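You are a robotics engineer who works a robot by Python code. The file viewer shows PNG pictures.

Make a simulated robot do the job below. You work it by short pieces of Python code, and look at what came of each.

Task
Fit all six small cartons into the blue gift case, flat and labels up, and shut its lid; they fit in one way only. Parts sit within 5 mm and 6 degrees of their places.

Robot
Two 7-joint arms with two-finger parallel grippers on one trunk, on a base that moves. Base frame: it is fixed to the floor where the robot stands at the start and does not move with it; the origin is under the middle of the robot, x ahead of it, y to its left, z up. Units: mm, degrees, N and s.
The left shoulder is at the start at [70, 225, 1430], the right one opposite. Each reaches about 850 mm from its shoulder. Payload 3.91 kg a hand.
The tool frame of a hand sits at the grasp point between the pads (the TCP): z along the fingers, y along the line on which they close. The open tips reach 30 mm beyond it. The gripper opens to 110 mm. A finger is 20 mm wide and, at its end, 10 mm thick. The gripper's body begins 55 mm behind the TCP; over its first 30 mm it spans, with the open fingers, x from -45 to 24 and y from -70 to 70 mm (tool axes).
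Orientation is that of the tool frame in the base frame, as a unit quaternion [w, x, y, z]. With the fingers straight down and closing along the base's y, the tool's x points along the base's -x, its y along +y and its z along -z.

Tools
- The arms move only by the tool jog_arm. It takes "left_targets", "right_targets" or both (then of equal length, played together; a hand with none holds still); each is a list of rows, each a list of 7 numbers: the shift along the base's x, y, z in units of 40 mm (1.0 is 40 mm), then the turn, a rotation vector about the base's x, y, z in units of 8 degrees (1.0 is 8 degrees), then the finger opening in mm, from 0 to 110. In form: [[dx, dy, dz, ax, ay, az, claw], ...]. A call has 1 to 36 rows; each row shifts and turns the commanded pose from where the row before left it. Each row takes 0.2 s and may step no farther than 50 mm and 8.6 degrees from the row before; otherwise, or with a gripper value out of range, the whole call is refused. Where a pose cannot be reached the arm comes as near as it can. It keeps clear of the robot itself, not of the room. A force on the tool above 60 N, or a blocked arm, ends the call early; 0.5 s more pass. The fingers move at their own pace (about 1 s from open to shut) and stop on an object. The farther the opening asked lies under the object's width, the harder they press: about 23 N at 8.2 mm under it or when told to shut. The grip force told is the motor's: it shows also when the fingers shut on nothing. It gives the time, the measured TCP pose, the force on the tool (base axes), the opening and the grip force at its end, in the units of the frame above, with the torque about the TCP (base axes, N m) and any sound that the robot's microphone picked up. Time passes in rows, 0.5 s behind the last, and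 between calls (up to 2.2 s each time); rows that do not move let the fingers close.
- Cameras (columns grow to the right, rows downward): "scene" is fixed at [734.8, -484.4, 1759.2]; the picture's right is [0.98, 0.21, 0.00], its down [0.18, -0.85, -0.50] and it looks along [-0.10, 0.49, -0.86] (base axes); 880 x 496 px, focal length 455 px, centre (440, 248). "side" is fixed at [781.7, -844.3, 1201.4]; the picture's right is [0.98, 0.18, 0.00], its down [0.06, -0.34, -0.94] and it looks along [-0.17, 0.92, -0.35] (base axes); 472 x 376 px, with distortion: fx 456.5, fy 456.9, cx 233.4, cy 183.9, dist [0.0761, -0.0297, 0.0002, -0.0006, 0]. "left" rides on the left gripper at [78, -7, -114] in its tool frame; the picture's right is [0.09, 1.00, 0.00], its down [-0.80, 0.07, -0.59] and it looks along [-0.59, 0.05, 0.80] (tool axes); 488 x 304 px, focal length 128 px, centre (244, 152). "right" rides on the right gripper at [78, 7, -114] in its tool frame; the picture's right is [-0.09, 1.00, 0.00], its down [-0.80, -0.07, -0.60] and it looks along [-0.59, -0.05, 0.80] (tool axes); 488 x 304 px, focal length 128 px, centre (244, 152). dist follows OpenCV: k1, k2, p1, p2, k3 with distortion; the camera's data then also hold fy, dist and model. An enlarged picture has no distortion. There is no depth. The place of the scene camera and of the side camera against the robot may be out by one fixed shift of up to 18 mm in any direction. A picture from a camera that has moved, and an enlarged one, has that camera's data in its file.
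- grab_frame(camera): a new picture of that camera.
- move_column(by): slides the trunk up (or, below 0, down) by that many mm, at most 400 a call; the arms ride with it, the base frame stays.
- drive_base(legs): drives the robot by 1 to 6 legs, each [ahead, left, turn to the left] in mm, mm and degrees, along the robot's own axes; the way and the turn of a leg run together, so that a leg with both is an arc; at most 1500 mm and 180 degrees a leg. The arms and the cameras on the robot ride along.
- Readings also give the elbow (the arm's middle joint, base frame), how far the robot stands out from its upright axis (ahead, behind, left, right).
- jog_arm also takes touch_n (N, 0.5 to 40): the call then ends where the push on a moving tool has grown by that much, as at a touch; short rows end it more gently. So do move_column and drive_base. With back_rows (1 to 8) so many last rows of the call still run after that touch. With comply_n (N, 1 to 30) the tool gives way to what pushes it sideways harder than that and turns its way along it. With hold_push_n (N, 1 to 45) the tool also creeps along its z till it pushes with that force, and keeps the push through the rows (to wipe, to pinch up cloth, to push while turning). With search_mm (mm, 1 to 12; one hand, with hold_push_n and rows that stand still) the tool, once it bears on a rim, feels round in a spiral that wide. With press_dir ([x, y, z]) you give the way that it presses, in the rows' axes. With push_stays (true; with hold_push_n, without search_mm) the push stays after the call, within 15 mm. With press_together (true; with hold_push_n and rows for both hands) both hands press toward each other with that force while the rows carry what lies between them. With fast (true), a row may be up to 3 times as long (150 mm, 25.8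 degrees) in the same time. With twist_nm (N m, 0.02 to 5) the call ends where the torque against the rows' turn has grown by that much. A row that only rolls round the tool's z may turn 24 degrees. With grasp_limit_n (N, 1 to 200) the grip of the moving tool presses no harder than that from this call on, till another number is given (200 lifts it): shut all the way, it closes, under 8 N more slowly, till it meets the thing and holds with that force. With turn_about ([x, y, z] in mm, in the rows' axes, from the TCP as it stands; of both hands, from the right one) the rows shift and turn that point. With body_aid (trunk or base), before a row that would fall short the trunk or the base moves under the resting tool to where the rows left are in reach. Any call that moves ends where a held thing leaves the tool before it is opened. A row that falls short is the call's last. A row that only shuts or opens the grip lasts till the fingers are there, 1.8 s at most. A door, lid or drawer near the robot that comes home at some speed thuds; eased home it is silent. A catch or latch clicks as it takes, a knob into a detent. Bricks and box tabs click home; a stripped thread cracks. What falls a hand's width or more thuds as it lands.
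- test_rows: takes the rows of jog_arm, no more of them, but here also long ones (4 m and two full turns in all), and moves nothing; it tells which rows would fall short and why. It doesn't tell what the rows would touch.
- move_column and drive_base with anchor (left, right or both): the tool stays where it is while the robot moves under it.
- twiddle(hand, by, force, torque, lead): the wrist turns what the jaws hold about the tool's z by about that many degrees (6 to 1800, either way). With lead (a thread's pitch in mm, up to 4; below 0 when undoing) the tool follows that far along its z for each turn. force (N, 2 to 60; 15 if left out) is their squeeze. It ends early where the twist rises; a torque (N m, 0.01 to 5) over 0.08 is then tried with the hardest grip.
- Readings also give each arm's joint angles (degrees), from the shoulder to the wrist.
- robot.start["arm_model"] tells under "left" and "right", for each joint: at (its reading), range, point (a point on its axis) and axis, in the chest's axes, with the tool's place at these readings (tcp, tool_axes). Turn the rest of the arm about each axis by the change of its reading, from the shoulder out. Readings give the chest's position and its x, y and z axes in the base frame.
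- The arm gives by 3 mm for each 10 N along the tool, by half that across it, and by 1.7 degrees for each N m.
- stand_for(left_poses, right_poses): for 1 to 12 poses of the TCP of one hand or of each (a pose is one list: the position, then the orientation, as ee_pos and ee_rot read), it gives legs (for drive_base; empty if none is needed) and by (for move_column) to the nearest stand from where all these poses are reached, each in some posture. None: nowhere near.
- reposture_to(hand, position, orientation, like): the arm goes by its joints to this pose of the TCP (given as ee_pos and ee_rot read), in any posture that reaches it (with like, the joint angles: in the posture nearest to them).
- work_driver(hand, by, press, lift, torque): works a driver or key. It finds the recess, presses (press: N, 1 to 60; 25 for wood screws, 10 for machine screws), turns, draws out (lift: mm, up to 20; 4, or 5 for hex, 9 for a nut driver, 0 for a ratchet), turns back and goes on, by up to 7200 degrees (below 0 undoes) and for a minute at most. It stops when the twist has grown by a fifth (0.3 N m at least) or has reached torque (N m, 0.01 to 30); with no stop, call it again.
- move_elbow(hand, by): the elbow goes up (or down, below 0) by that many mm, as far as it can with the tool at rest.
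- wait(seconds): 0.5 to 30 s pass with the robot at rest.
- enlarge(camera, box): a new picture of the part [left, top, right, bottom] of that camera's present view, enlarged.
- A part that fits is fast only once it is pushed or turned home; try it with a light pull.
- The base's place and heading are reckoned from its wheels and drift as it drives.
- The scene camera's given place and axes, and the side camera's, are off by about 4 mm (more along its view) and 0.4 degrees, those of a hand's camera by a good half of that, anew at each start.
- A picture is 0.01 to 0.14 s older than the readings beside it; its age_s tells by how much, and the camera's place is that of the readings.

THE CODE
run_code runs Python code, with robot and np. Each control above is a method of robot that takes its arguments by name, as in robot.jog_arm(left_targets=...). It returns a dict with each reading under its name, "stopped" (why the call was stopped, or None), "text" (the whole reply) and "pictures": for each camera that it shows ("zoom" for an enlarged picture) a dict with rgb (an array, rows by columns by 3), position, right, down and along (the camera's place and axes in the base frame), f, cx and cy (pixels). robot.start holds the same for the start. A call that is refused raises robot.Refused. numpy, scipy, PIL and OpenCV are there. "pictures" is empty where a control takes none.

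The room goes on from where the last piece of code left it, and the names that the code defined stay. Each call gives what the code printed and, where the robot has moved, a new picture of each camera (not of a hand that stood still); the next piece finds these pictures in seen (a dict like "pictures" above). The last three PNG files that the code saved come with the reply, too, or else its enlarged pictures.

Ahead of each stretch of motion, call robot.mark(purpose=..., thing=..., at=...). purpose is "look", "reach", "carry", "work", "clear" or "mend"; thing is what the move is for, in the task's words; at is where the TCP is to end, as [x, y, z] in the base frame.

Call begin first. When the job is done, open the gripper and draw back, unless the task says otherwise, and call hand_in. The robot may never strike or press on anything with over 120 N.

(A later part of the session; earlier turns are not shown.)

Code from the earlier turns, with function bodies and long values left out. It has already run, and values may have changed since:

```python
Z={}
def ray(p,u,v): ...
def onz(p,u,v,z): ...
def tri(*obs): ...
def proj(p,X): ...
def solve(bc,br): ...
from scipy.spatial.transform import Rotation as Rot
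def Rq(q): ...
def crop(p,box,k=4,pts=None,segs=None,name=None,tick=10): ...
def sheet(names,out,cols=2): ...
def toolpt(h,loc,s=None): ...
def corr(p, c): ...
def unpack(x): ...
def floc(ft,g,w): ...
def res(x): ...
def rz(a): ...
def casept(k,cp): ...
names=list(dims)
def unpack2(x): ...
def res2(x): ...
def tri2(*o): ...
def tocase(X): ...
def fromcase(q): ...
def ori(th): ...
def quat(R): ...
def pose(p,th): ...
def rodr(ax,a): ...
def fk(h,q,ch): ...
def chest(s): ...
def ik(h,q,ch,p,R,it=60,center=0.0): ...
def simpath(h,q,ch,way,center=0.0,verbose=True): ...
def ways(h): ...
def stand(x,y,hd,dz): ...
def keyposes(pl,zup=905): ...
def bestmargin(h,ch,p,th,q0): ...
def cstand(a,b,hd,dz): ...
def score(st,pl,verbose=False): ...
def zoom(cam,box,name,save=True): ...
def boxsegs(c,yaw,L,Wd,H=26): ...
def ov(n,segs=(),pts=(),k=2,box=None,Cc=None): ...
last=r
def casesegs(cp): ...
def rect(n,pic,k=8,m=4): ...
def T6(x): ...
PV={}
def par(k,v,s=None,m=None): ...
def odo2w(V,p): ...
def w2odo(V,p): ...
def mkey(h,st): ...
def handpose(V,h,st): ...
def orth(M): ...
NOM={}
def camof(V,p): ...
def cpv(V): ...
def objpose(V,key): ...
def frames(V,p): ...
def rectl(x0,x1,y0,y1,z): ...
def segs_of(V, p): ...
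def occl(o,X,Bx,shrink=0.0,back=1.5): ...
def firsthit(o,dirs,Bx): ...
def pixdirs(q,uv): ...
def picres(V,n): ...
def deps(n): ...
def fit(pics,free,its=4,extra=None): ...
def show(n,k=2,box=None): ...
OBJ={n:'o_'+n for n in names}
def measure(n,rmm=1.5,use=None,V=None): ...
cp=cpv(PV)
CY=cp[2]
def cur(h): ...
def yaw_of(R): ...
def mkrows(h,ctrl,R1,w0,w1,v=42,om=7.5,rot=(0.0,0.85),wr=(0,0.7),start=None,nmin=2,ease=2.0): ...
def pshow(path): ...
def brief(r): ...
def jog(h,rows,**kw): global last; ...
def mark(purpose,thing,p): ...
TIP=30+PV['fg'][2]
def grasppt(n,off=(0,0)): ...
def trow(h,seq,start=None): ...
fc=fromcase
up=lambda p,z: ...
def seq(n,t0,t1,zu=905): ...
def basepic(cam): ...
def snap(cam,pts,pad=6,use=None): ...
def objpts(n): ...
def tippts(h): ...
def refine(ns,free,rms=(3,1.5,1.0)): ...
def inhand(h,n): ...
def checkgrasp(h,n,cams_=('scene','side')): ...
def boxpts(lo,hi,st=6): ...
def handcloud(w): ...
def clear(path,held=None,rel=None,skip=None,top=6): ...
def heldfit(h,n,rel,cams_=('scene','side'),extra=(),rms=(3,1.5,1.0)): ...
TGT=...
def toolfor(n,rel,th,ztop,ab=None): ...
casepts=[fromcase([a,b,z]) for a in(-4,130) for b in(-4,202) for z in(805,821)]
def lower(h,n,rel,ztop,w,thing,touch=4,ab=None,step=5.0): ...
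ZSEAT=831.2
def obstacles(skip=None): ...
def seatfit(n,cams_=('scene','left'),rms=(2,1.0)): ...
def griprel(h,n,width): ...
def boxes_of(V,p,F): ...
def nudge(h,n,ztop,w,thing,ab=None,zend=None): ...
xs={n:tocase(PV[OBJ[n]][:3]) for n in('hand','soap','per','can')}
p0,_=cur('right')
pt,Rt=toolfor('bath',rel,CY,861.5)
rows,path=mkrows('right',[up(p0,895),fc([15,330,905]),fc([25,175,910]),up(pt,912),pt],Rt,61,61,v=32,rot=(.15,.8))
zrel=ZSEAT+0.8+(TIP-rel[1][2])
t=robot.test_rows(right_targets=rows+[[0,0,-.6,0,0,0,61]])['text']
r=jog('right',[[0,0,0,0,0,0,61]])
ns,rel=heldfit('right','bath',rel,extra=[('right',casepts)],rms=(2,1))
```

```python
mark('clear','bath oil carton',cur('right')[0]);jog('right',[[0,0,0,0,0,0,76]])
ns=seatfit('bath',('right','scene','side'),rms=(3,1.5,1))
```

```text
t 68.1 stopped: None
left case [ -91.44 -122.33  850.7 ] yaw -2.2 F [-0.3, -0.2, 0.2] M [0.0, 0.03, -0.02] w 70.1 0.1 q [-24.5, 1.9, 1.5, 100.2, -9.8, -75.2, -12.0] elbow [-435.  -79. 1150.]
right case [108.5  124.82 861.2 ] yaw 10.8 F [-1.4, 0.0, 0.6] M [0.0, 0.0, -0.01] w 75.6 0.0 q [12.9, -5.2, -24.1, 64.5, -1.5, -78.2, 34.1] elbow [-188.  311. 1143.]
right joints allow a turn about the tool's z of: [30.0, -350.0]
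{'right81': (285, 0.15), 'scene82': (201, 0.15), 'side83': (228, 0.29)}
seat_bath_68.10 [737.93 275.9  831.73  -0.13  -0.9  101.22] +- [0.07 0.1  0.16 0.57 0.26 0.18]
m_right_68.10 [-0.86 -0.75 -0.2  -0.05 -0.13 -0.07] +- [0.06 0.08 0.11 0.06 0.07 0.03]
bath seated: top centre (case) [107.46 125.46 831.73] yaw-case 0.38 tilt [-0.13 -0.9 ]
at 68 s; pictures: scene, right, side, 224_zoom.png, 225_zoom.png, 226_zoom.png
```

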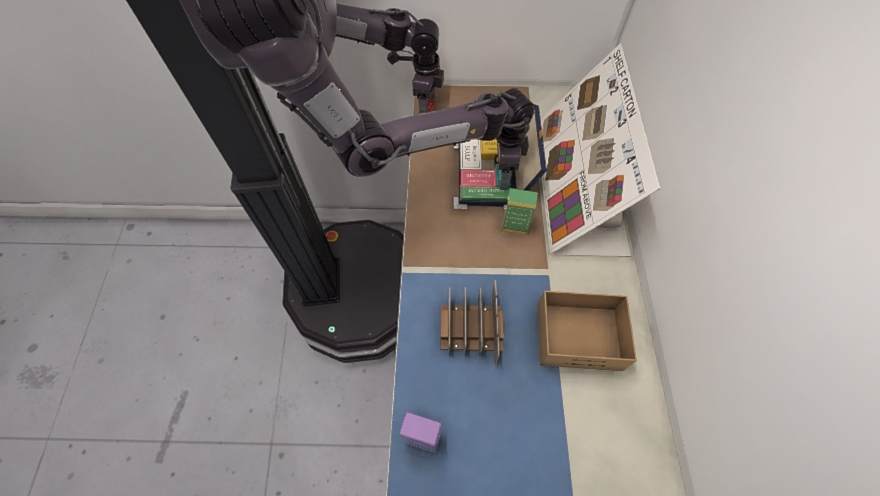

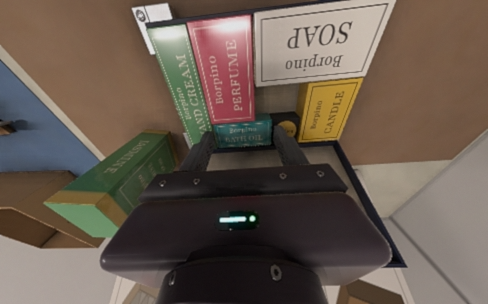

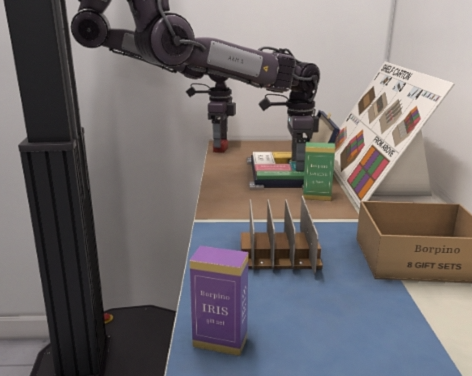

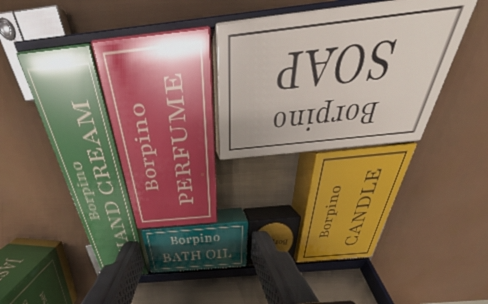

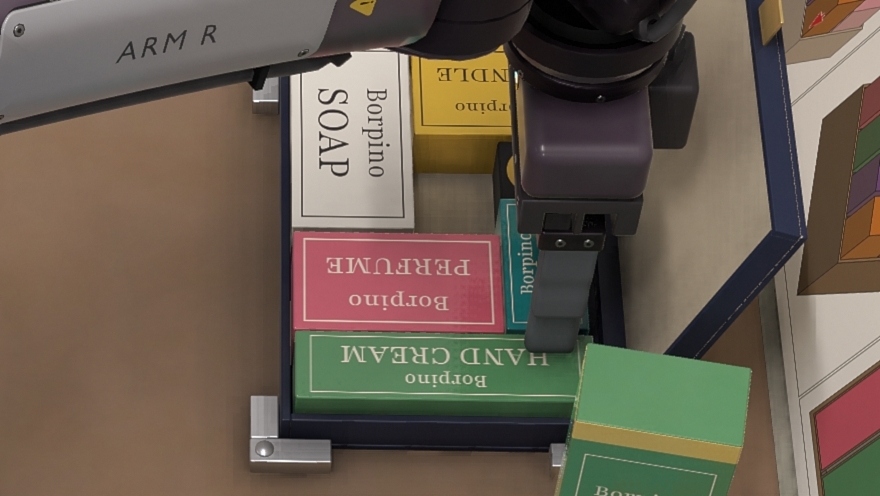

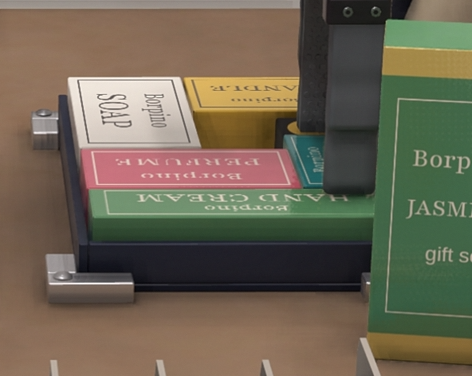

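```python
p0,_=cur('right');ok=None
for pe,th in((fc([-105,350,925]),-20),(fc([-90,330,915]),-30),(fc([-80,300,915]),-30)):
    rows,path=mkrows('right',[p0+[0,0,48],fc([0,215,920]),pe],ori(th),76,76,v=42,rot=(.25,.95))
    t=robot.test_rows(right_targets=rows)['text'];print(t);clear(path)
    if t.startswith('every'): ok=(rows,pe);break
if ok:
    mark('clear','bath oil carton',ok[1]);jog('right',ok[0]);ns=seatfit('bath',('right','scene','side'))
```

```text
every row is in reach
clearance [((5.2, 0.5), ('hand', 'bath')), ((5.9, 0.5), ('hand', 'hand')), ((9.1, 0.5), ('hand', 'block')), ((10.0, 0.5), ('hand', 'per')), ((15.0, 0.5), ('hand', 'lid')), ((18.6, 0.5), ('hand', 'wallB'))]
t 70.8 stopped: None
left case [ -91.44 -121.82  851.  ] yaw -2.2 F [0.6, 0.0, 0.6] M [0.01, 0.01, 0.0] w 70.1 0.0 q [-24.2, 1.9, 1.5, 100.0, -9.8, -75.3, -12.0] elbow [-431.  -77. 1148.]
right case [-104.31  349.36  925.  ] yaw -20.1 F [-0.4, 0.4, -0.4] M [0.03, 0.01, 0.01] w 75.8 0.2 q [-42.9, -2.9, 2.0, 123.1, 4.2, -80.1, 31.3] elbow [-457.  372. 1195.]
right joints allow a turn about the tool's z of: [110.0, -330.0]
{'right84': (241, 0.16), 'scene85': (276, 0.13), 'side86': (239, 0.29)}
seat_bath_70.80 [738.12 275.98 831.27  -0.39  -0.02 100.85] +- [0.04 0.11 0.08 0.29 0.09 0.13]
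m_right_70.80 [-0.59  0.3  -0.21  0.11 -0.12 -0.05] +- [0.38 0.24 0.48 0.06 0.07 0.06]
bath seated: top centre (case) [107.65 125.42 831.27] yaw-case 0.02 tilt [-0.39 -0.02]
at 71 s; pictures: scene, right, side, 230_zoom.png, 231_zoom.png, 232_zoom.png
```

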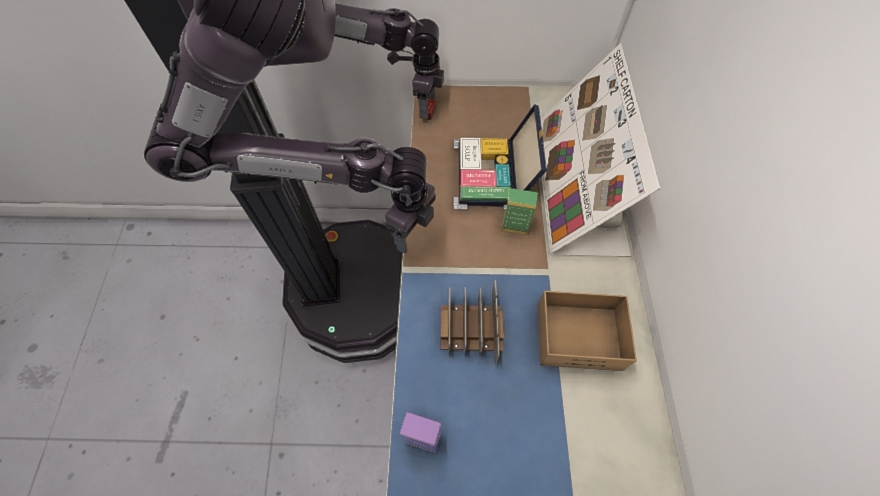

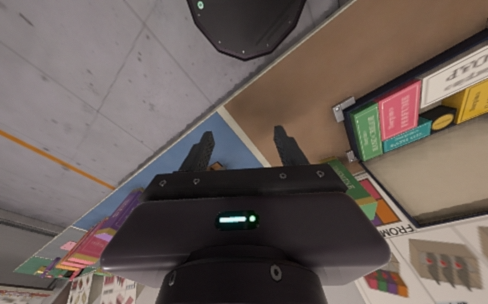

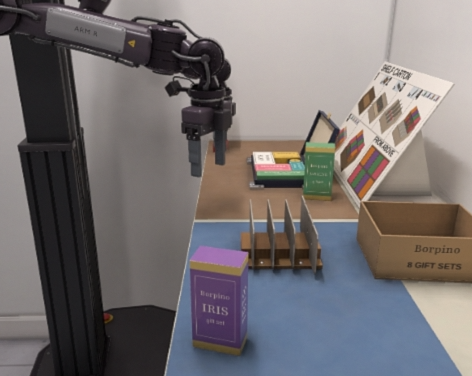

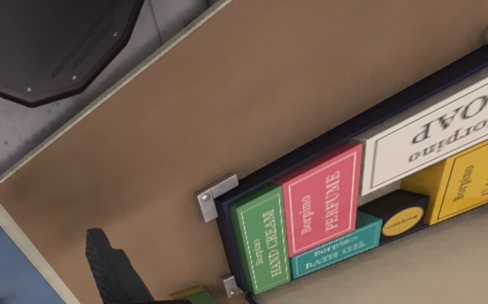

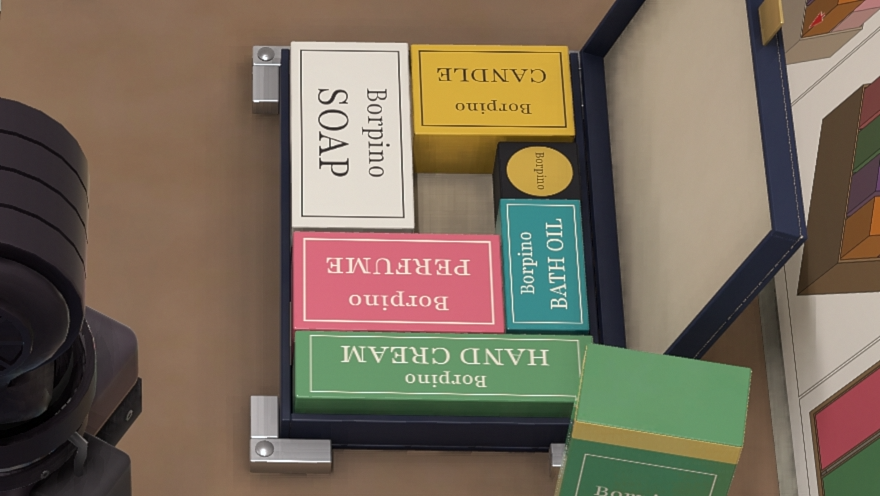

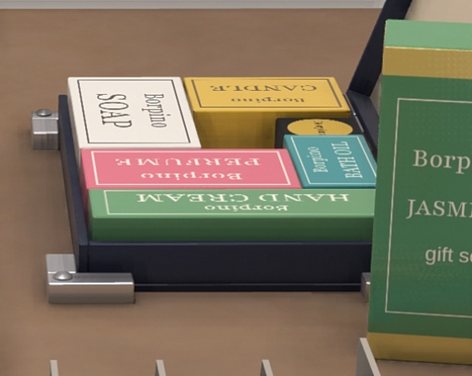

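```python
TGT['lip']=(71.7,81.9)
ns=checkgrasp('left','lip')
rel=griprel('left','lip',52);p0,_=cur('left')
pt,Rt=toolfor('lip',rel,CY,861.5)
rows,path=mkrows('left',[up(p0,900),up(pt,915),pt],Rt,44,44,v=32,rot=(.15,.8))
zrel=ZSEAT+0.8+(TIP-rel[1][2])
t=robot.test_rows(left_targets=rows+[[0,0,-.6,0,0,0,44]])['text'];print(t);clear(path+[(pt-[0,0,861.5-zrel],Rt,44)],'lip',rel,top=9);pshow(path)
if t.startswith('every'):
    mark('reach','lip balm carton',p0);r=jog('left',[[0,0,0,0,0,0,44]])
    if 49<r['left_gripper_width']<54:
        mark('carry','lip balm carton',pt-[0,0,861.5-zrel]);jog('left',rows)
        ns,rel=heldfit('left','lip',rel,extra=[('left',casepts),('right',casepts)])
```

```text
{'left87': (63, 0.09), 'scene88': (51, 0.08), 'side89': (69, 0.12)}
m_left_70.80 [-1.24  0.06 -0.34 -0.02  0.01 -0.06] +- [0.09 0.07 0.15 0.13 0.13 0.1 ]
carton top in tool [ 0.4   0.   23.44] depth 6.30 tool yaw -2.08 tilt [ 0.22 -0.13] tcp case [ -92.65 -122.11  850.66]
every row is in reach
clearance [((0.4, 13), ('hand', 'can')), ((0.6, 13), ('hand', 'per')), ((1.9, 12.5), ('load', 'soap')), ((1.9, 13), ('load', 'can')), ((2.0, 13), ('load', 'bath')), ((2.3, 12.5), ('load', 'per')), ((2.7, 12.5), ('load', 'block')), ((4.8, 0.5), ('load', 'table')), ((8.5, 13), ('hand', 'bath'))]
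[ -93 -122  851] -2 44 | [ -92 -121  860] -2 44 | [ -84 -111  878] -2 44 | [-68 -91 892] -1 44 | [-50 -69 900] 0 44 | [-32 -46 905] 3 44 | [-13 -24 907] 5 44 | [  5  -1 909] 8 44 | [ 24  22 909] 10 44 | [ 42  45 907] 11 44 | [ 61  68 902] 11 44 | [ 71  81 891] 11 44 | [ 72  82 885] 11 44 | 
t 71.8 stopped: None
left case [ -91.91 -122.01  851.2 ] yaw -2.2 F [1.0, -0.3, 0.7] M [-0.04, -0.03, -0.03] w 51.1 19.9 q [-24.1, 1.9, 1.3, 99.8, -9.7, -75.4, -12.0] elbow [-432.  -80. 1150.]
right case [-104.98  350.76  925.4 ] yaw -20.1 F [0.5, 0.1, 0.7] M [-0.03, 0.01, -0.01] w 75.8 0.0 q [-43.0, -2.9, 2.1, 123.1, 4.2, -80.0, 31.2] elbow [-454.  373. 1198.]
left joints allow a turn about the tool's z of: [260.0, -70.0]
t 74.7 stopped: None
left case [ 73.23  82.55 884.  ] yaw 10.6 F [-0.5, -0.6, 0.0] M [-0.03, 0.03, 0.0] w 51.1 20.1 q [9.3, -6.4, -30.7, 71.5, 7.4, -82.3, 15.8] elbow [-257.  -48. 1142.]
right case [-104.79  350.8   924.9 ] yaw -20.1 F [-0.2, -0.1, 0.1] M [0.01, -0.03, -0.02] w 75.8 0.0 q [-43.2, -2.9, 2.1, 123.2, 4.2, -79.9, 31.2] elbow [-456.  374. 1199.]
left joints allow a turn about the tool's z of: [340.0, -10.0]
{'left90': (113, 0.25), 'scene91': (213, 0.13), 'side92': (227, 0.33), 'left93': (301, 0.18), 'right94': (228, 0.17)}
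h_lip_74.70 [695.57 311.67 860.59  -0.72   1.45  99.89] +- [0.06 0.06 0.11 0.22 0.25 0.14]
m_left_74.70 [-0.53 -0.06  0.54  0.09 -0.14 -0.11] +- [0.06 0.07 0.06 0.05 0.06 0.02]
m_right_74.70 [-0.53  0.36 -0.43  0.02 -0.07 -0.03] +- [0.39 0.3  0.5  0.07 0.07 0.07]
lip top centre (case) [ 72.58  82.36 860.59] yaw-case -0.95 tilt [-0.72  1.45] | in tool [ 0.38  0.09 23.95] depth 5.80 tcp [ 72.7   82.51 884.54]
at 75 s; pictures: scene, left, side
```

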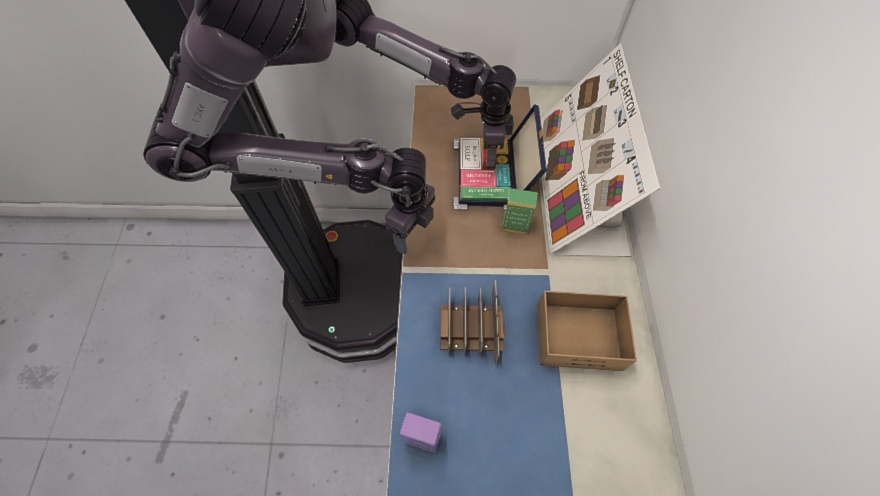

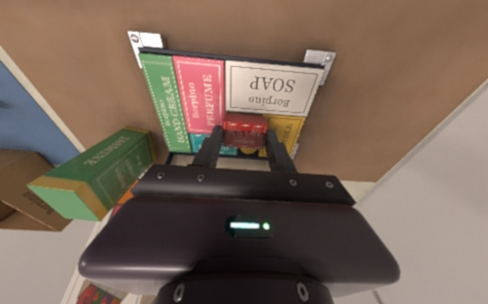

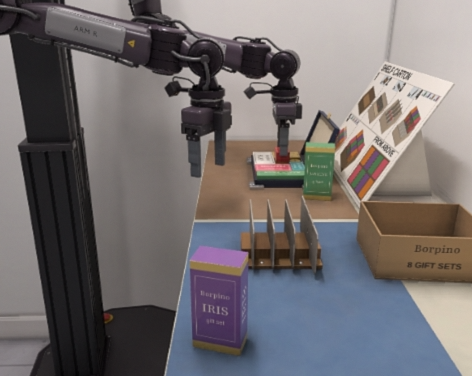

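```python
sheet([show(ns[0]),show(ns[2])],'sheet1',2)
print(yaw_of(cur('left')[1])-CY)
```

```text
-0.24085681067130338
at 75 s; pictures: sheet1.png
```

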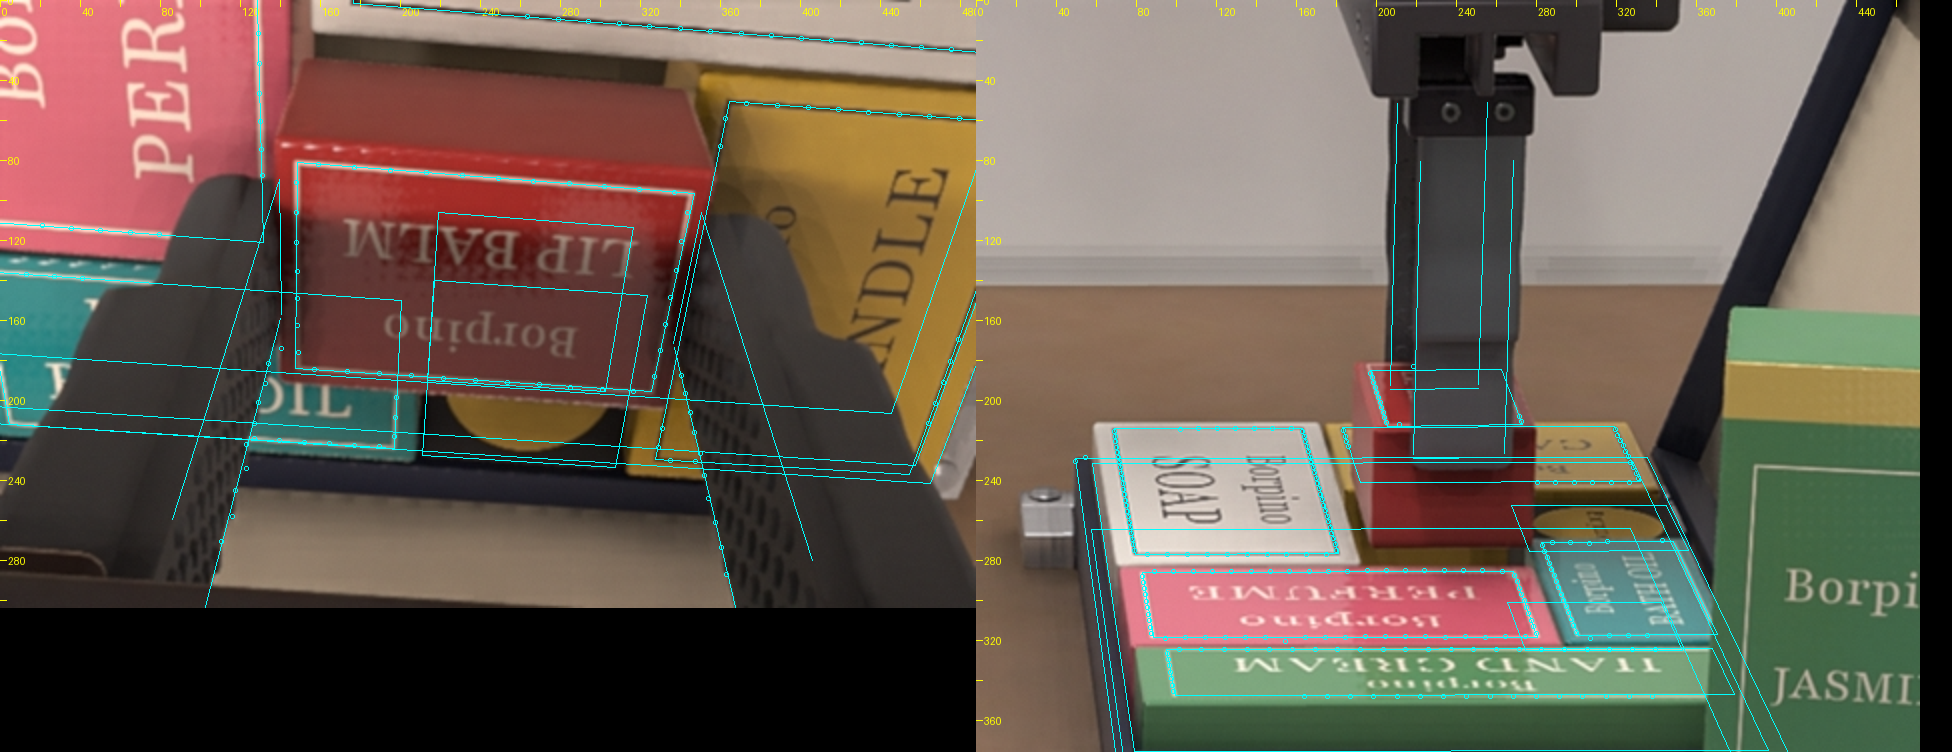

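```python
lower('left','lip',rel,837.8,44,'lip balm carton',ab=(71.6,81.6))
ns,rel=heldfit('left','lip',rel,extra=[('left',casepts)],rms=(2,1))
```

```text
move [ -1.1    0.57 -22.79] 0.947016516814216
t 76.8 stopped: None
left case [ 71.65  81.75 861.8 ] yaw 11.5 F [-0.7, -0.4, -0.7] M [0.0, 0.03, 0.01] w 51.1 20.5 q [9.7, -7.1, -30.0, 67.1, 7.4, -78.5, 16.2] elbow [-253.  -49. 1142.]
right case [-104.39  350.88  924.7 ] yaw -20.1 F [-0.3, -0.2, -0.1] M [0.02, 0.02, -0.01] w 75.8 0.0 q [-43.2, -2.9, 2.1, 123.2, 4.2, -79.9, 31.2] elbow [-454.  372. 1200.]
left joints allow a turn about the tool's z of: [340.0, 0.0]
{'left95': (113, 0.36), 'scene96': (233, 0.24), 'side97': (224, 0.44), 'left98': (301, 0.24)}
h_lip_76.80 [694.09 312.83 837.66  -1.14   0.94 101.08] +- [0.06 0.05 0.11 0.23 0.27 0.15]
m_left_76.80 [-0.51  0.6   0.32  0.08 -0.13 -0.06] +- [0.04 0.05 0.06 0.05 0.06 0.02]
lip top centre (case) [ 71.34  80.95 837.66] yaw-case 0.24 tilt [-1.14  0.94] | in tool [ 0.13  0.06 24.45] depth 5.30 tcp [ 71.26  81.06 862.12]
at 77 s; pictures: scene, left, side
```

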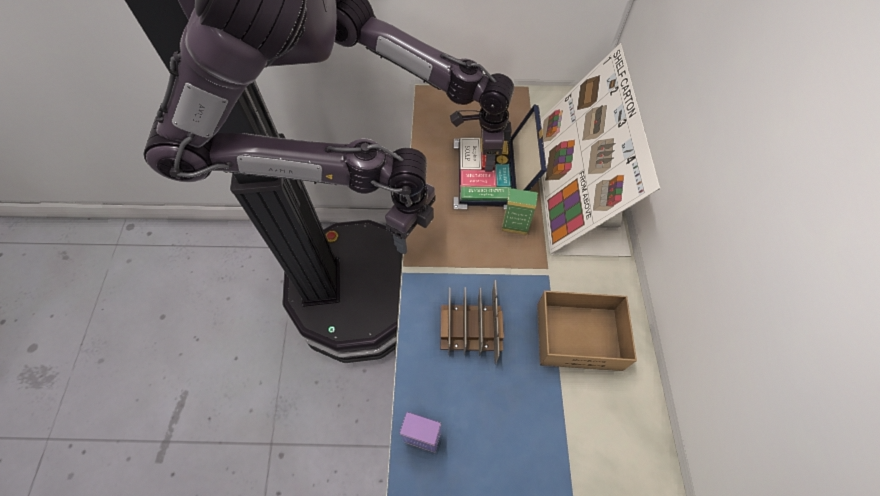

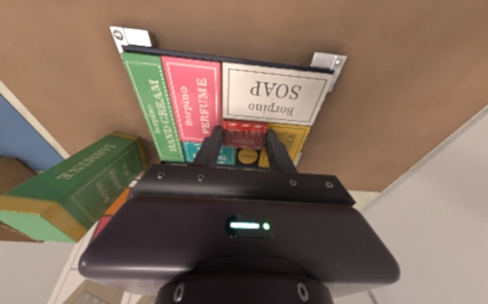

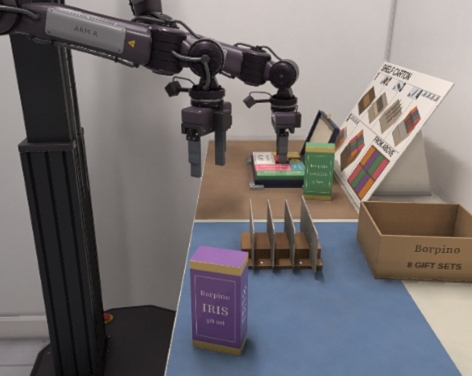

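```python
mark('clear','lip balm carton',cur('left')[0]);jog('left',[[0,0,0,0,0,0,58]])
ns=seatfit('lip',('left','scene','side'),rms=(3,1.5,1))
tabp=[fromcase([187,b,z]) for b in(80,118) for z in(935,965)]
tn=[snap(c,tabp) for c in('scene','side','right')]
ims=[]
for n in tn:
    q=camof(PV,Z[n]);c=proj(q,fromcase([186,99,950]));r_=55 if Z[n]['cam']!='right' else 75
    ims.append(crop(q,[c[0]-r_,c[1]-r_,c[0]+r_,c[1]+r_],6 if r_==55 else 4))
sheet(ims,'sheet1',3);print(tn)
```

```text
t 77.6 stopped: None
left case [ 71.68  80.53 863.3 ] yaw 11.4 F [-0.2, -0.1, 0.9] M [0.01, -0.01, 0.0] w 58.5 0.1 q [9.6, -7.0, -30.0, 67.2, 7.4, -78.7, 16.2] elbow [-253.  -49. 1142.]
right case [-104.49  350.86  924.8 ] yaw -20.1 F [0.1, -0.2, -0.4] M [0.05, -0.03, 0.05] w 75.8 0.0 q [-43.2, -2.9, 2.1, 123.2, 4.2, -79.9, 31.2] elbow [-454.  372. 1200.]
left joints allow a turn about the tool's z of: [340.0, 0.0]
{'left99': (309, 0.21), 'scene100': (234, 0.19), 'side101': (251, 0.37)}
seat_lip_77.60 [693.21 313.01 831.65   0.55  -1.29 101.93] +- [0.06 0.09 0.12 0.41 0.27 0.21]
m_left_77.60 [-0.49 -0.07 -0.82  0.02 -0.12  0.03] +- [0.05 0.07 0.07 0.06 0.07 0.03]
lip seated: top centre (case) [ 70.51  80.6  831.65] yaw-case 1.09 tilt [ 0.55 -1.29]
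['scene102', 'side103', 'right104']
at 78 s; pictures: scene, left, side, sheet1.png
```

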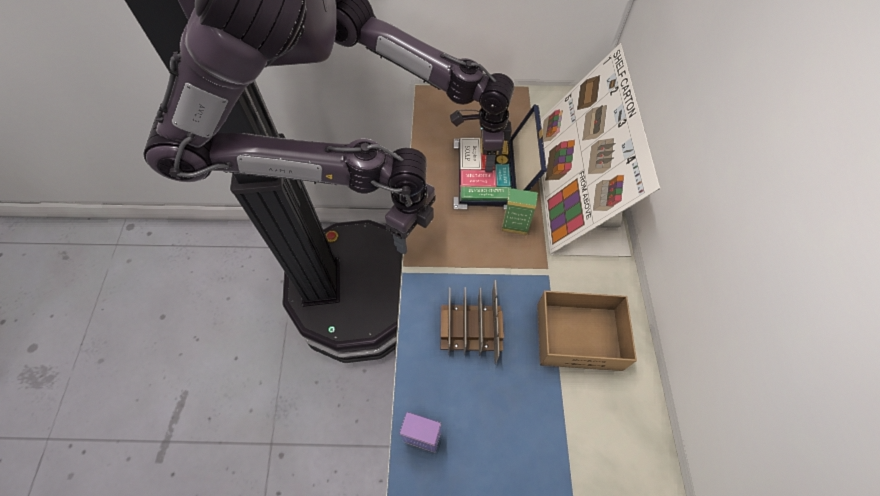

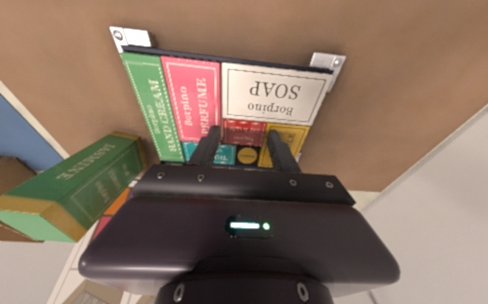

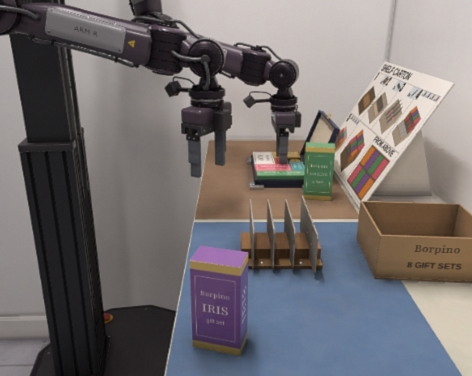

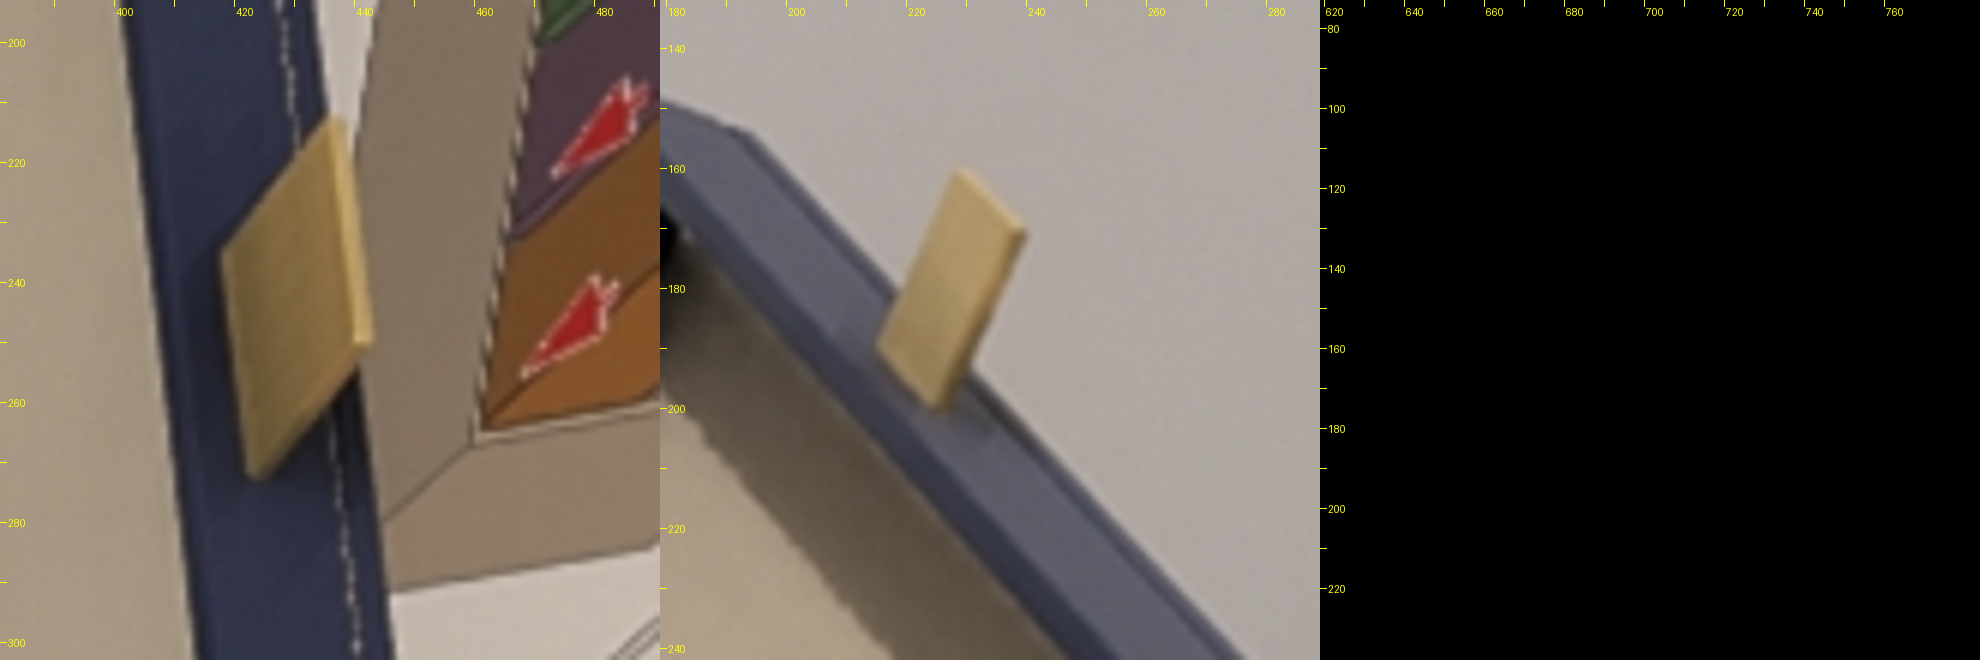

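```python
qs,qd_=camof(PV,Z['scene102']),camof(PV,Z['side103'])
TB={}
for nm,a,b in(('baseL',(417.7,235.5),(215,189.5)),('baseR',(422,272),(224,200.5)),('topL',(434.8,212.8),(227.5,160.5)),('topR',(440,250.5),(237,171)),('topRback',(443.3,250),(240,171))):
    X,e=tri((qs,*a),(qd_,*b));TB[nm]=tocase(X);print(nm,TB[nm],e)
lidp=[fromcase([a,b,z]) for a,z in((130,821),(190,950)) for b in(-4,202)]
ln=[snap(c,lidp) for c in('scene','side')]
qs,qd_=camof(PV,Z[ln[0]]),camof(PV,Z[ln[1]])
def lidpt(r,n,b,ang,hg=(130.4,820.8)):
    t=np.radians(ang);return fromcase([hg[0]-r*np.cos(t)+n*np.sin(t),b,hg[1]+r*np.sin(t)+n*np.cos(t)])
def lidsegs(ang,hg=(130.4,820.8),Ln=134.2,Hn=14):
    s=[]
    for n in(0,Hn):
        P=[lidpt(r,n,b,ang,hg) for r,b in((0,-3.9),(Ln,-3.9),(Ln,202.2),(0,202.2))];s+=[(P[i],P[(i+1)%4]) for i in range(4)]
    return s
sheet([crop(q,[0,0,q['rgb'].shape[1],q['rgb'].shape[0]],2,segs=[(proj(q,a),proj(q,b)) for a,b in lidsegs(110)],tick=20) for q in(qs,qd_)],'sheet1',1)
for k,v in TB.items():
    d=np.array([v[0]-130.4,v[2]-820.8]);t=np.radians(110);print(k,'r %.1f n %.1f'%(-d[0]*np.cos(t)+d[1]*np.sin(t),d[0]*np.sin(t)+d[1]*np.cos(t)))
```

```text
baseL [180.14  89.73 946.95] [0.0, 0.0]
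baseR [180.28 108.43 946.39] [0.0, 0.0]
topL [184.56  89.43 959.11] [0.0, 0.0]
topR [184.76 108.83 958.75] [0.1, 0.1]
topRback [186.08 108.47 958.67] [0.1, 0.1]
baseL r 135.6 n 3.6
baseR r 135.1 n 3.9
topL r 148.5 n 3.6
topR r 148.2 n 3.9
topRback r 148.6 n 5.2
at 78 s; pictures: sheet1.png
```

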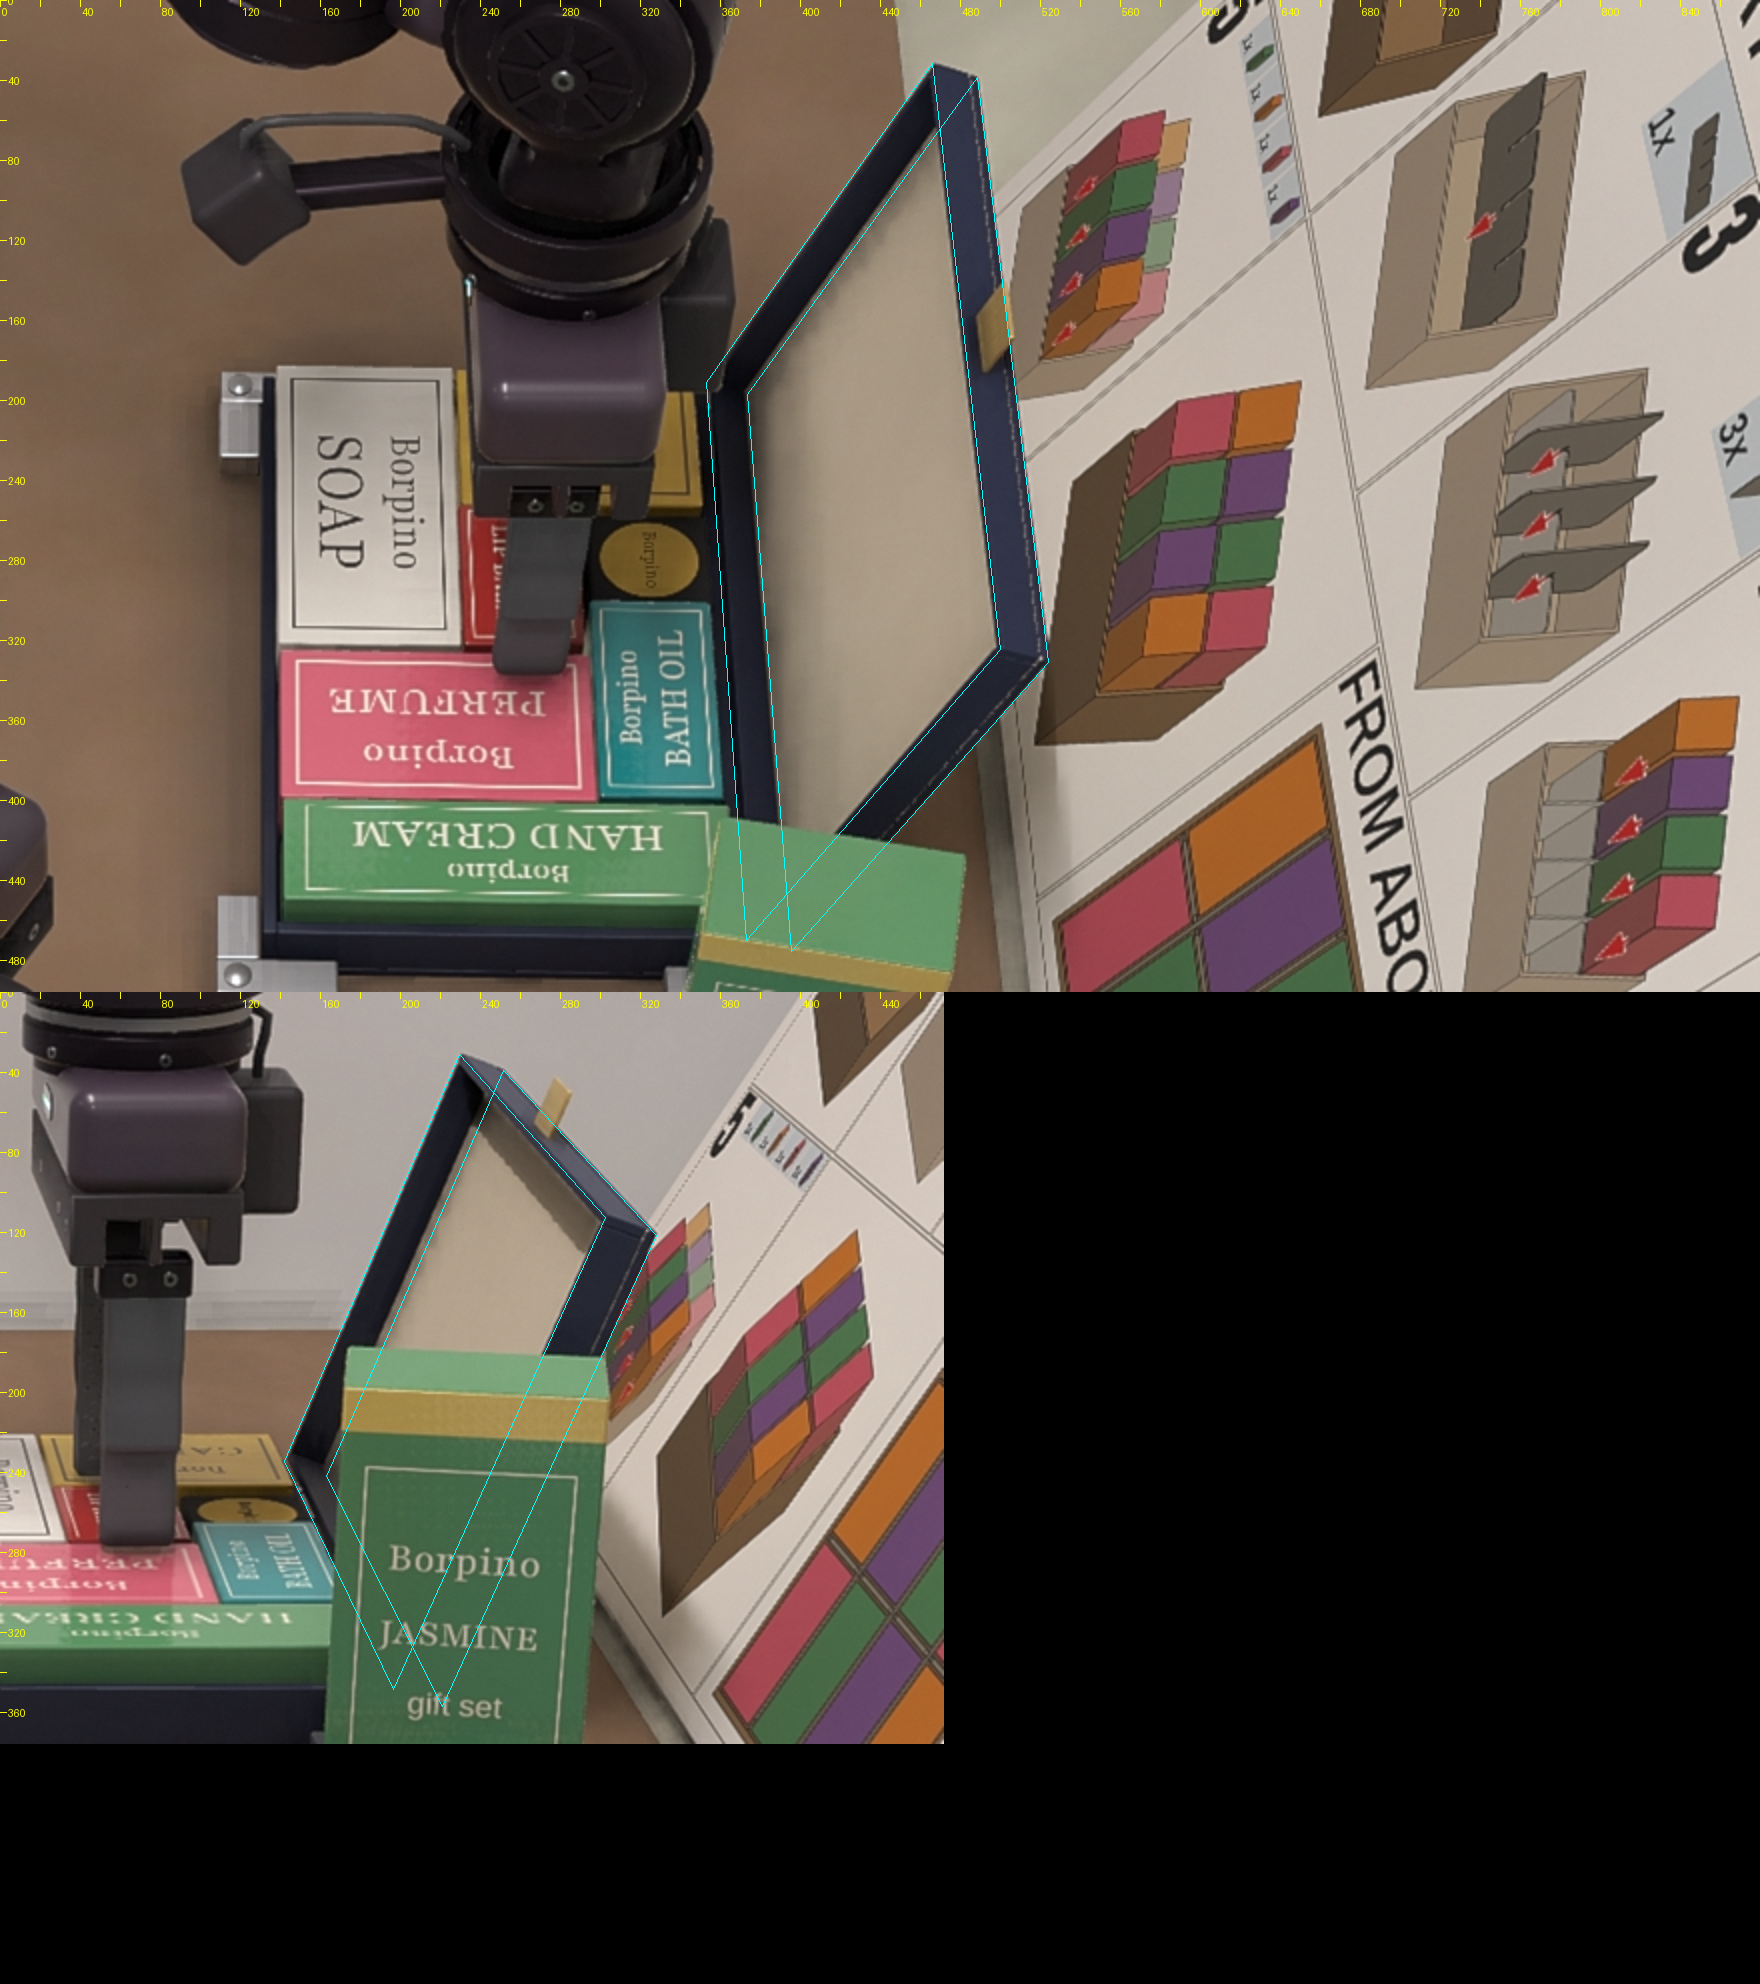

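```python
def fullfit(cams_=('left','right','scene','side')):
    ks=[]
    for n in names:
        x=PV[OBJ[n]];k='seat_%s_%.2fb'%(n,last['time']);par(k,[x[0],x[1],ZSEAT,0,0,x[5]],[3,3,2,1,1,2]);OBJ[n]=k;ks.append(k)
    ns=[snap(c,casepts) for c in cams_];old=PV['case'].copy();par('case',old,[1,1,.5])
    for rm in(1.5,1):
        for n in ns: measure(n,rm)
        fit(ns,ks+['case']+[mkey(c,last) for c in cams_ if c in NOM],its=3)
    print('case moved',PV['case']-old,{n:(len(Z[n]['meas']),round(float(np.median(np.abs(picres(PV,n)))),2)) for n in ns})
    global cp,CY;cp=cpv(PV);CY=cp[2]
    for n in names:
        x=PV[OBJ[n]];c=np.array([tocase(p) for p in objpts(n)]);print(n.ljust(5),tocase(x[:3]),'yaw %.2f'%((x[5]-CY+45)%90-45),'tilt',x[3:5],'a %.1f..%.1f b %.1f..%.1f'%(c[:,0].min(),c[:,0].max(),c[:,1].min(),c[:,1].max()))
    return ns
ns=fullfit()
Sc=camof(PV,basepic('scene'));Sd=camof(PV,basepic('side'))
for a,b in(((621,45),(383,62)),((660,187),(453,84))): X,e=tri((Sc,*a),(Sd,*b));print('poster top',tocase(X),e)
print('poster foot',tocase(onz(Sc,551,252,801)))
def tabpose(phi,psi,s=10.5,e=4.2):
    P=lidpt(134.3+s,4.5,99.1,phi)
    R=Rot.from_rotvec(np.radians(psi)*(rz(CY)@np.array([0,-1,0])))*ori(CY)
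    return P-R.apply([0,0,TIP-e]),R
psif=lambda phi:-8+(110-phi)/110*60
def posrows(poses,w):
    Rd=rz(-PV['drift'][2])
    return [[float(a) for a in np.r_[Rd@(b[0]-a_[0])/40,Rd@np.degrees((b[1]*a_[1].inv()).as_rotvec())/8,w]] for a_,b in zip(poses[:-1],poses[1:])]
pg,Rg=tabpose(110,psif(110));print(tocase(pg),Rg.as_matrix()[:,2]@rz(CY))
p0,_=cur('left')
rows1,path1=mkrows('left',[p0+[0,0,75],fc([140,99,1012]),pg-Rg.apply([0,0,24]),pg],Rg,58,38,v=34,rot=(.2,.8),wr=(.2,.7))
clear(path1);pshow(path1)
arc=[tabpose(f,psif(f)) for f in np.linspace(110,0,12)]
print(robot.test_rows(left_targets=rows1+posrows(arc,15))['text'])
```

```text
case moved [ 0.06 -0.04 -0.24] {'left107': (310, 0.08), 'right108': (254, 0.11), 'scene109': (235, 0.17), 'side110': (247, 0.12)}
soap  [ 26.64  54.09 831.21] yaw 0.34 tilt [0.02 0.01] a 0.3..52.9 b 0.9..107.2
hand  [ 64.65 180.09 831.26] yaw 0.14 tilt [-0.22 -0.04] a 2.6..126.7 b 162.8..197.2
bath  [108.12 124.98 831.35] yaw 0.25 tilt [-0.3 -0.1] a 91.0..125.4 b 89.9..160.1
lip   [ 71.01  80.27 831.18] yaw 0.85 tilt [-0.24 -0.12] a 53.6..88.5 b 54.0..106.5
can   [ 89.34  27.36 831.2 ] yaw 0.56 tilt [ 0.03 -0.05] a 54.1..124.6 b 1.0..53.7
per   [ 45.76 136.05 831.3 ] yaw 0.12 tilt [ 0.06 -0.03] a 1.7..89.8 b 109.9..162.1
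poster top [ 358.47  -75.16 1063.34] [3.1, 3.1]
poster top [ 364.12  332.48 1061.6 ] [0.8, 0.8]
poster foot [216.76 329.8  801.  ]
[187.71  99.1  980.63] [-0.14  0.   -0.99]
clearance [((4.8, 9), ('hand', 'lid')), ((6.5, 0.5), ('hand', 'per')), ((6.7, 0.5), ('hand', 'can')), ((7.3, 0.5), ('hand', 'lip')), ((7.9, 8), ('hand', 'tab')), ((10.8, 0.5), ('hand', 'soap'))]
[ 71  80 863] 12 58 | [ 72  80 873] 12 58 | [ 74  81 899] 12 58 | [ 81  83 931] 11 55 | [ 95  87 961] 11 48 | [116  92 986] 11 42 | [ 143   97 1004] 11 38 | [ 175   99 1006] 11 38 | [188  99 988] 11 38 | [188  99 981] 11 38 | 
left hand would fall short: row 8, 9, 20 (row 8: the arm would meet the robot's body; short by 11.0 mm and 0.0 degrees; another posture of the arm reaches the last pose; with body_aid the robot looks for a place from which the rows are in reach)
at 78 s; pictures: scene, side, 263_zoom.png, 264_zoom.png, 265_zoom.png
```

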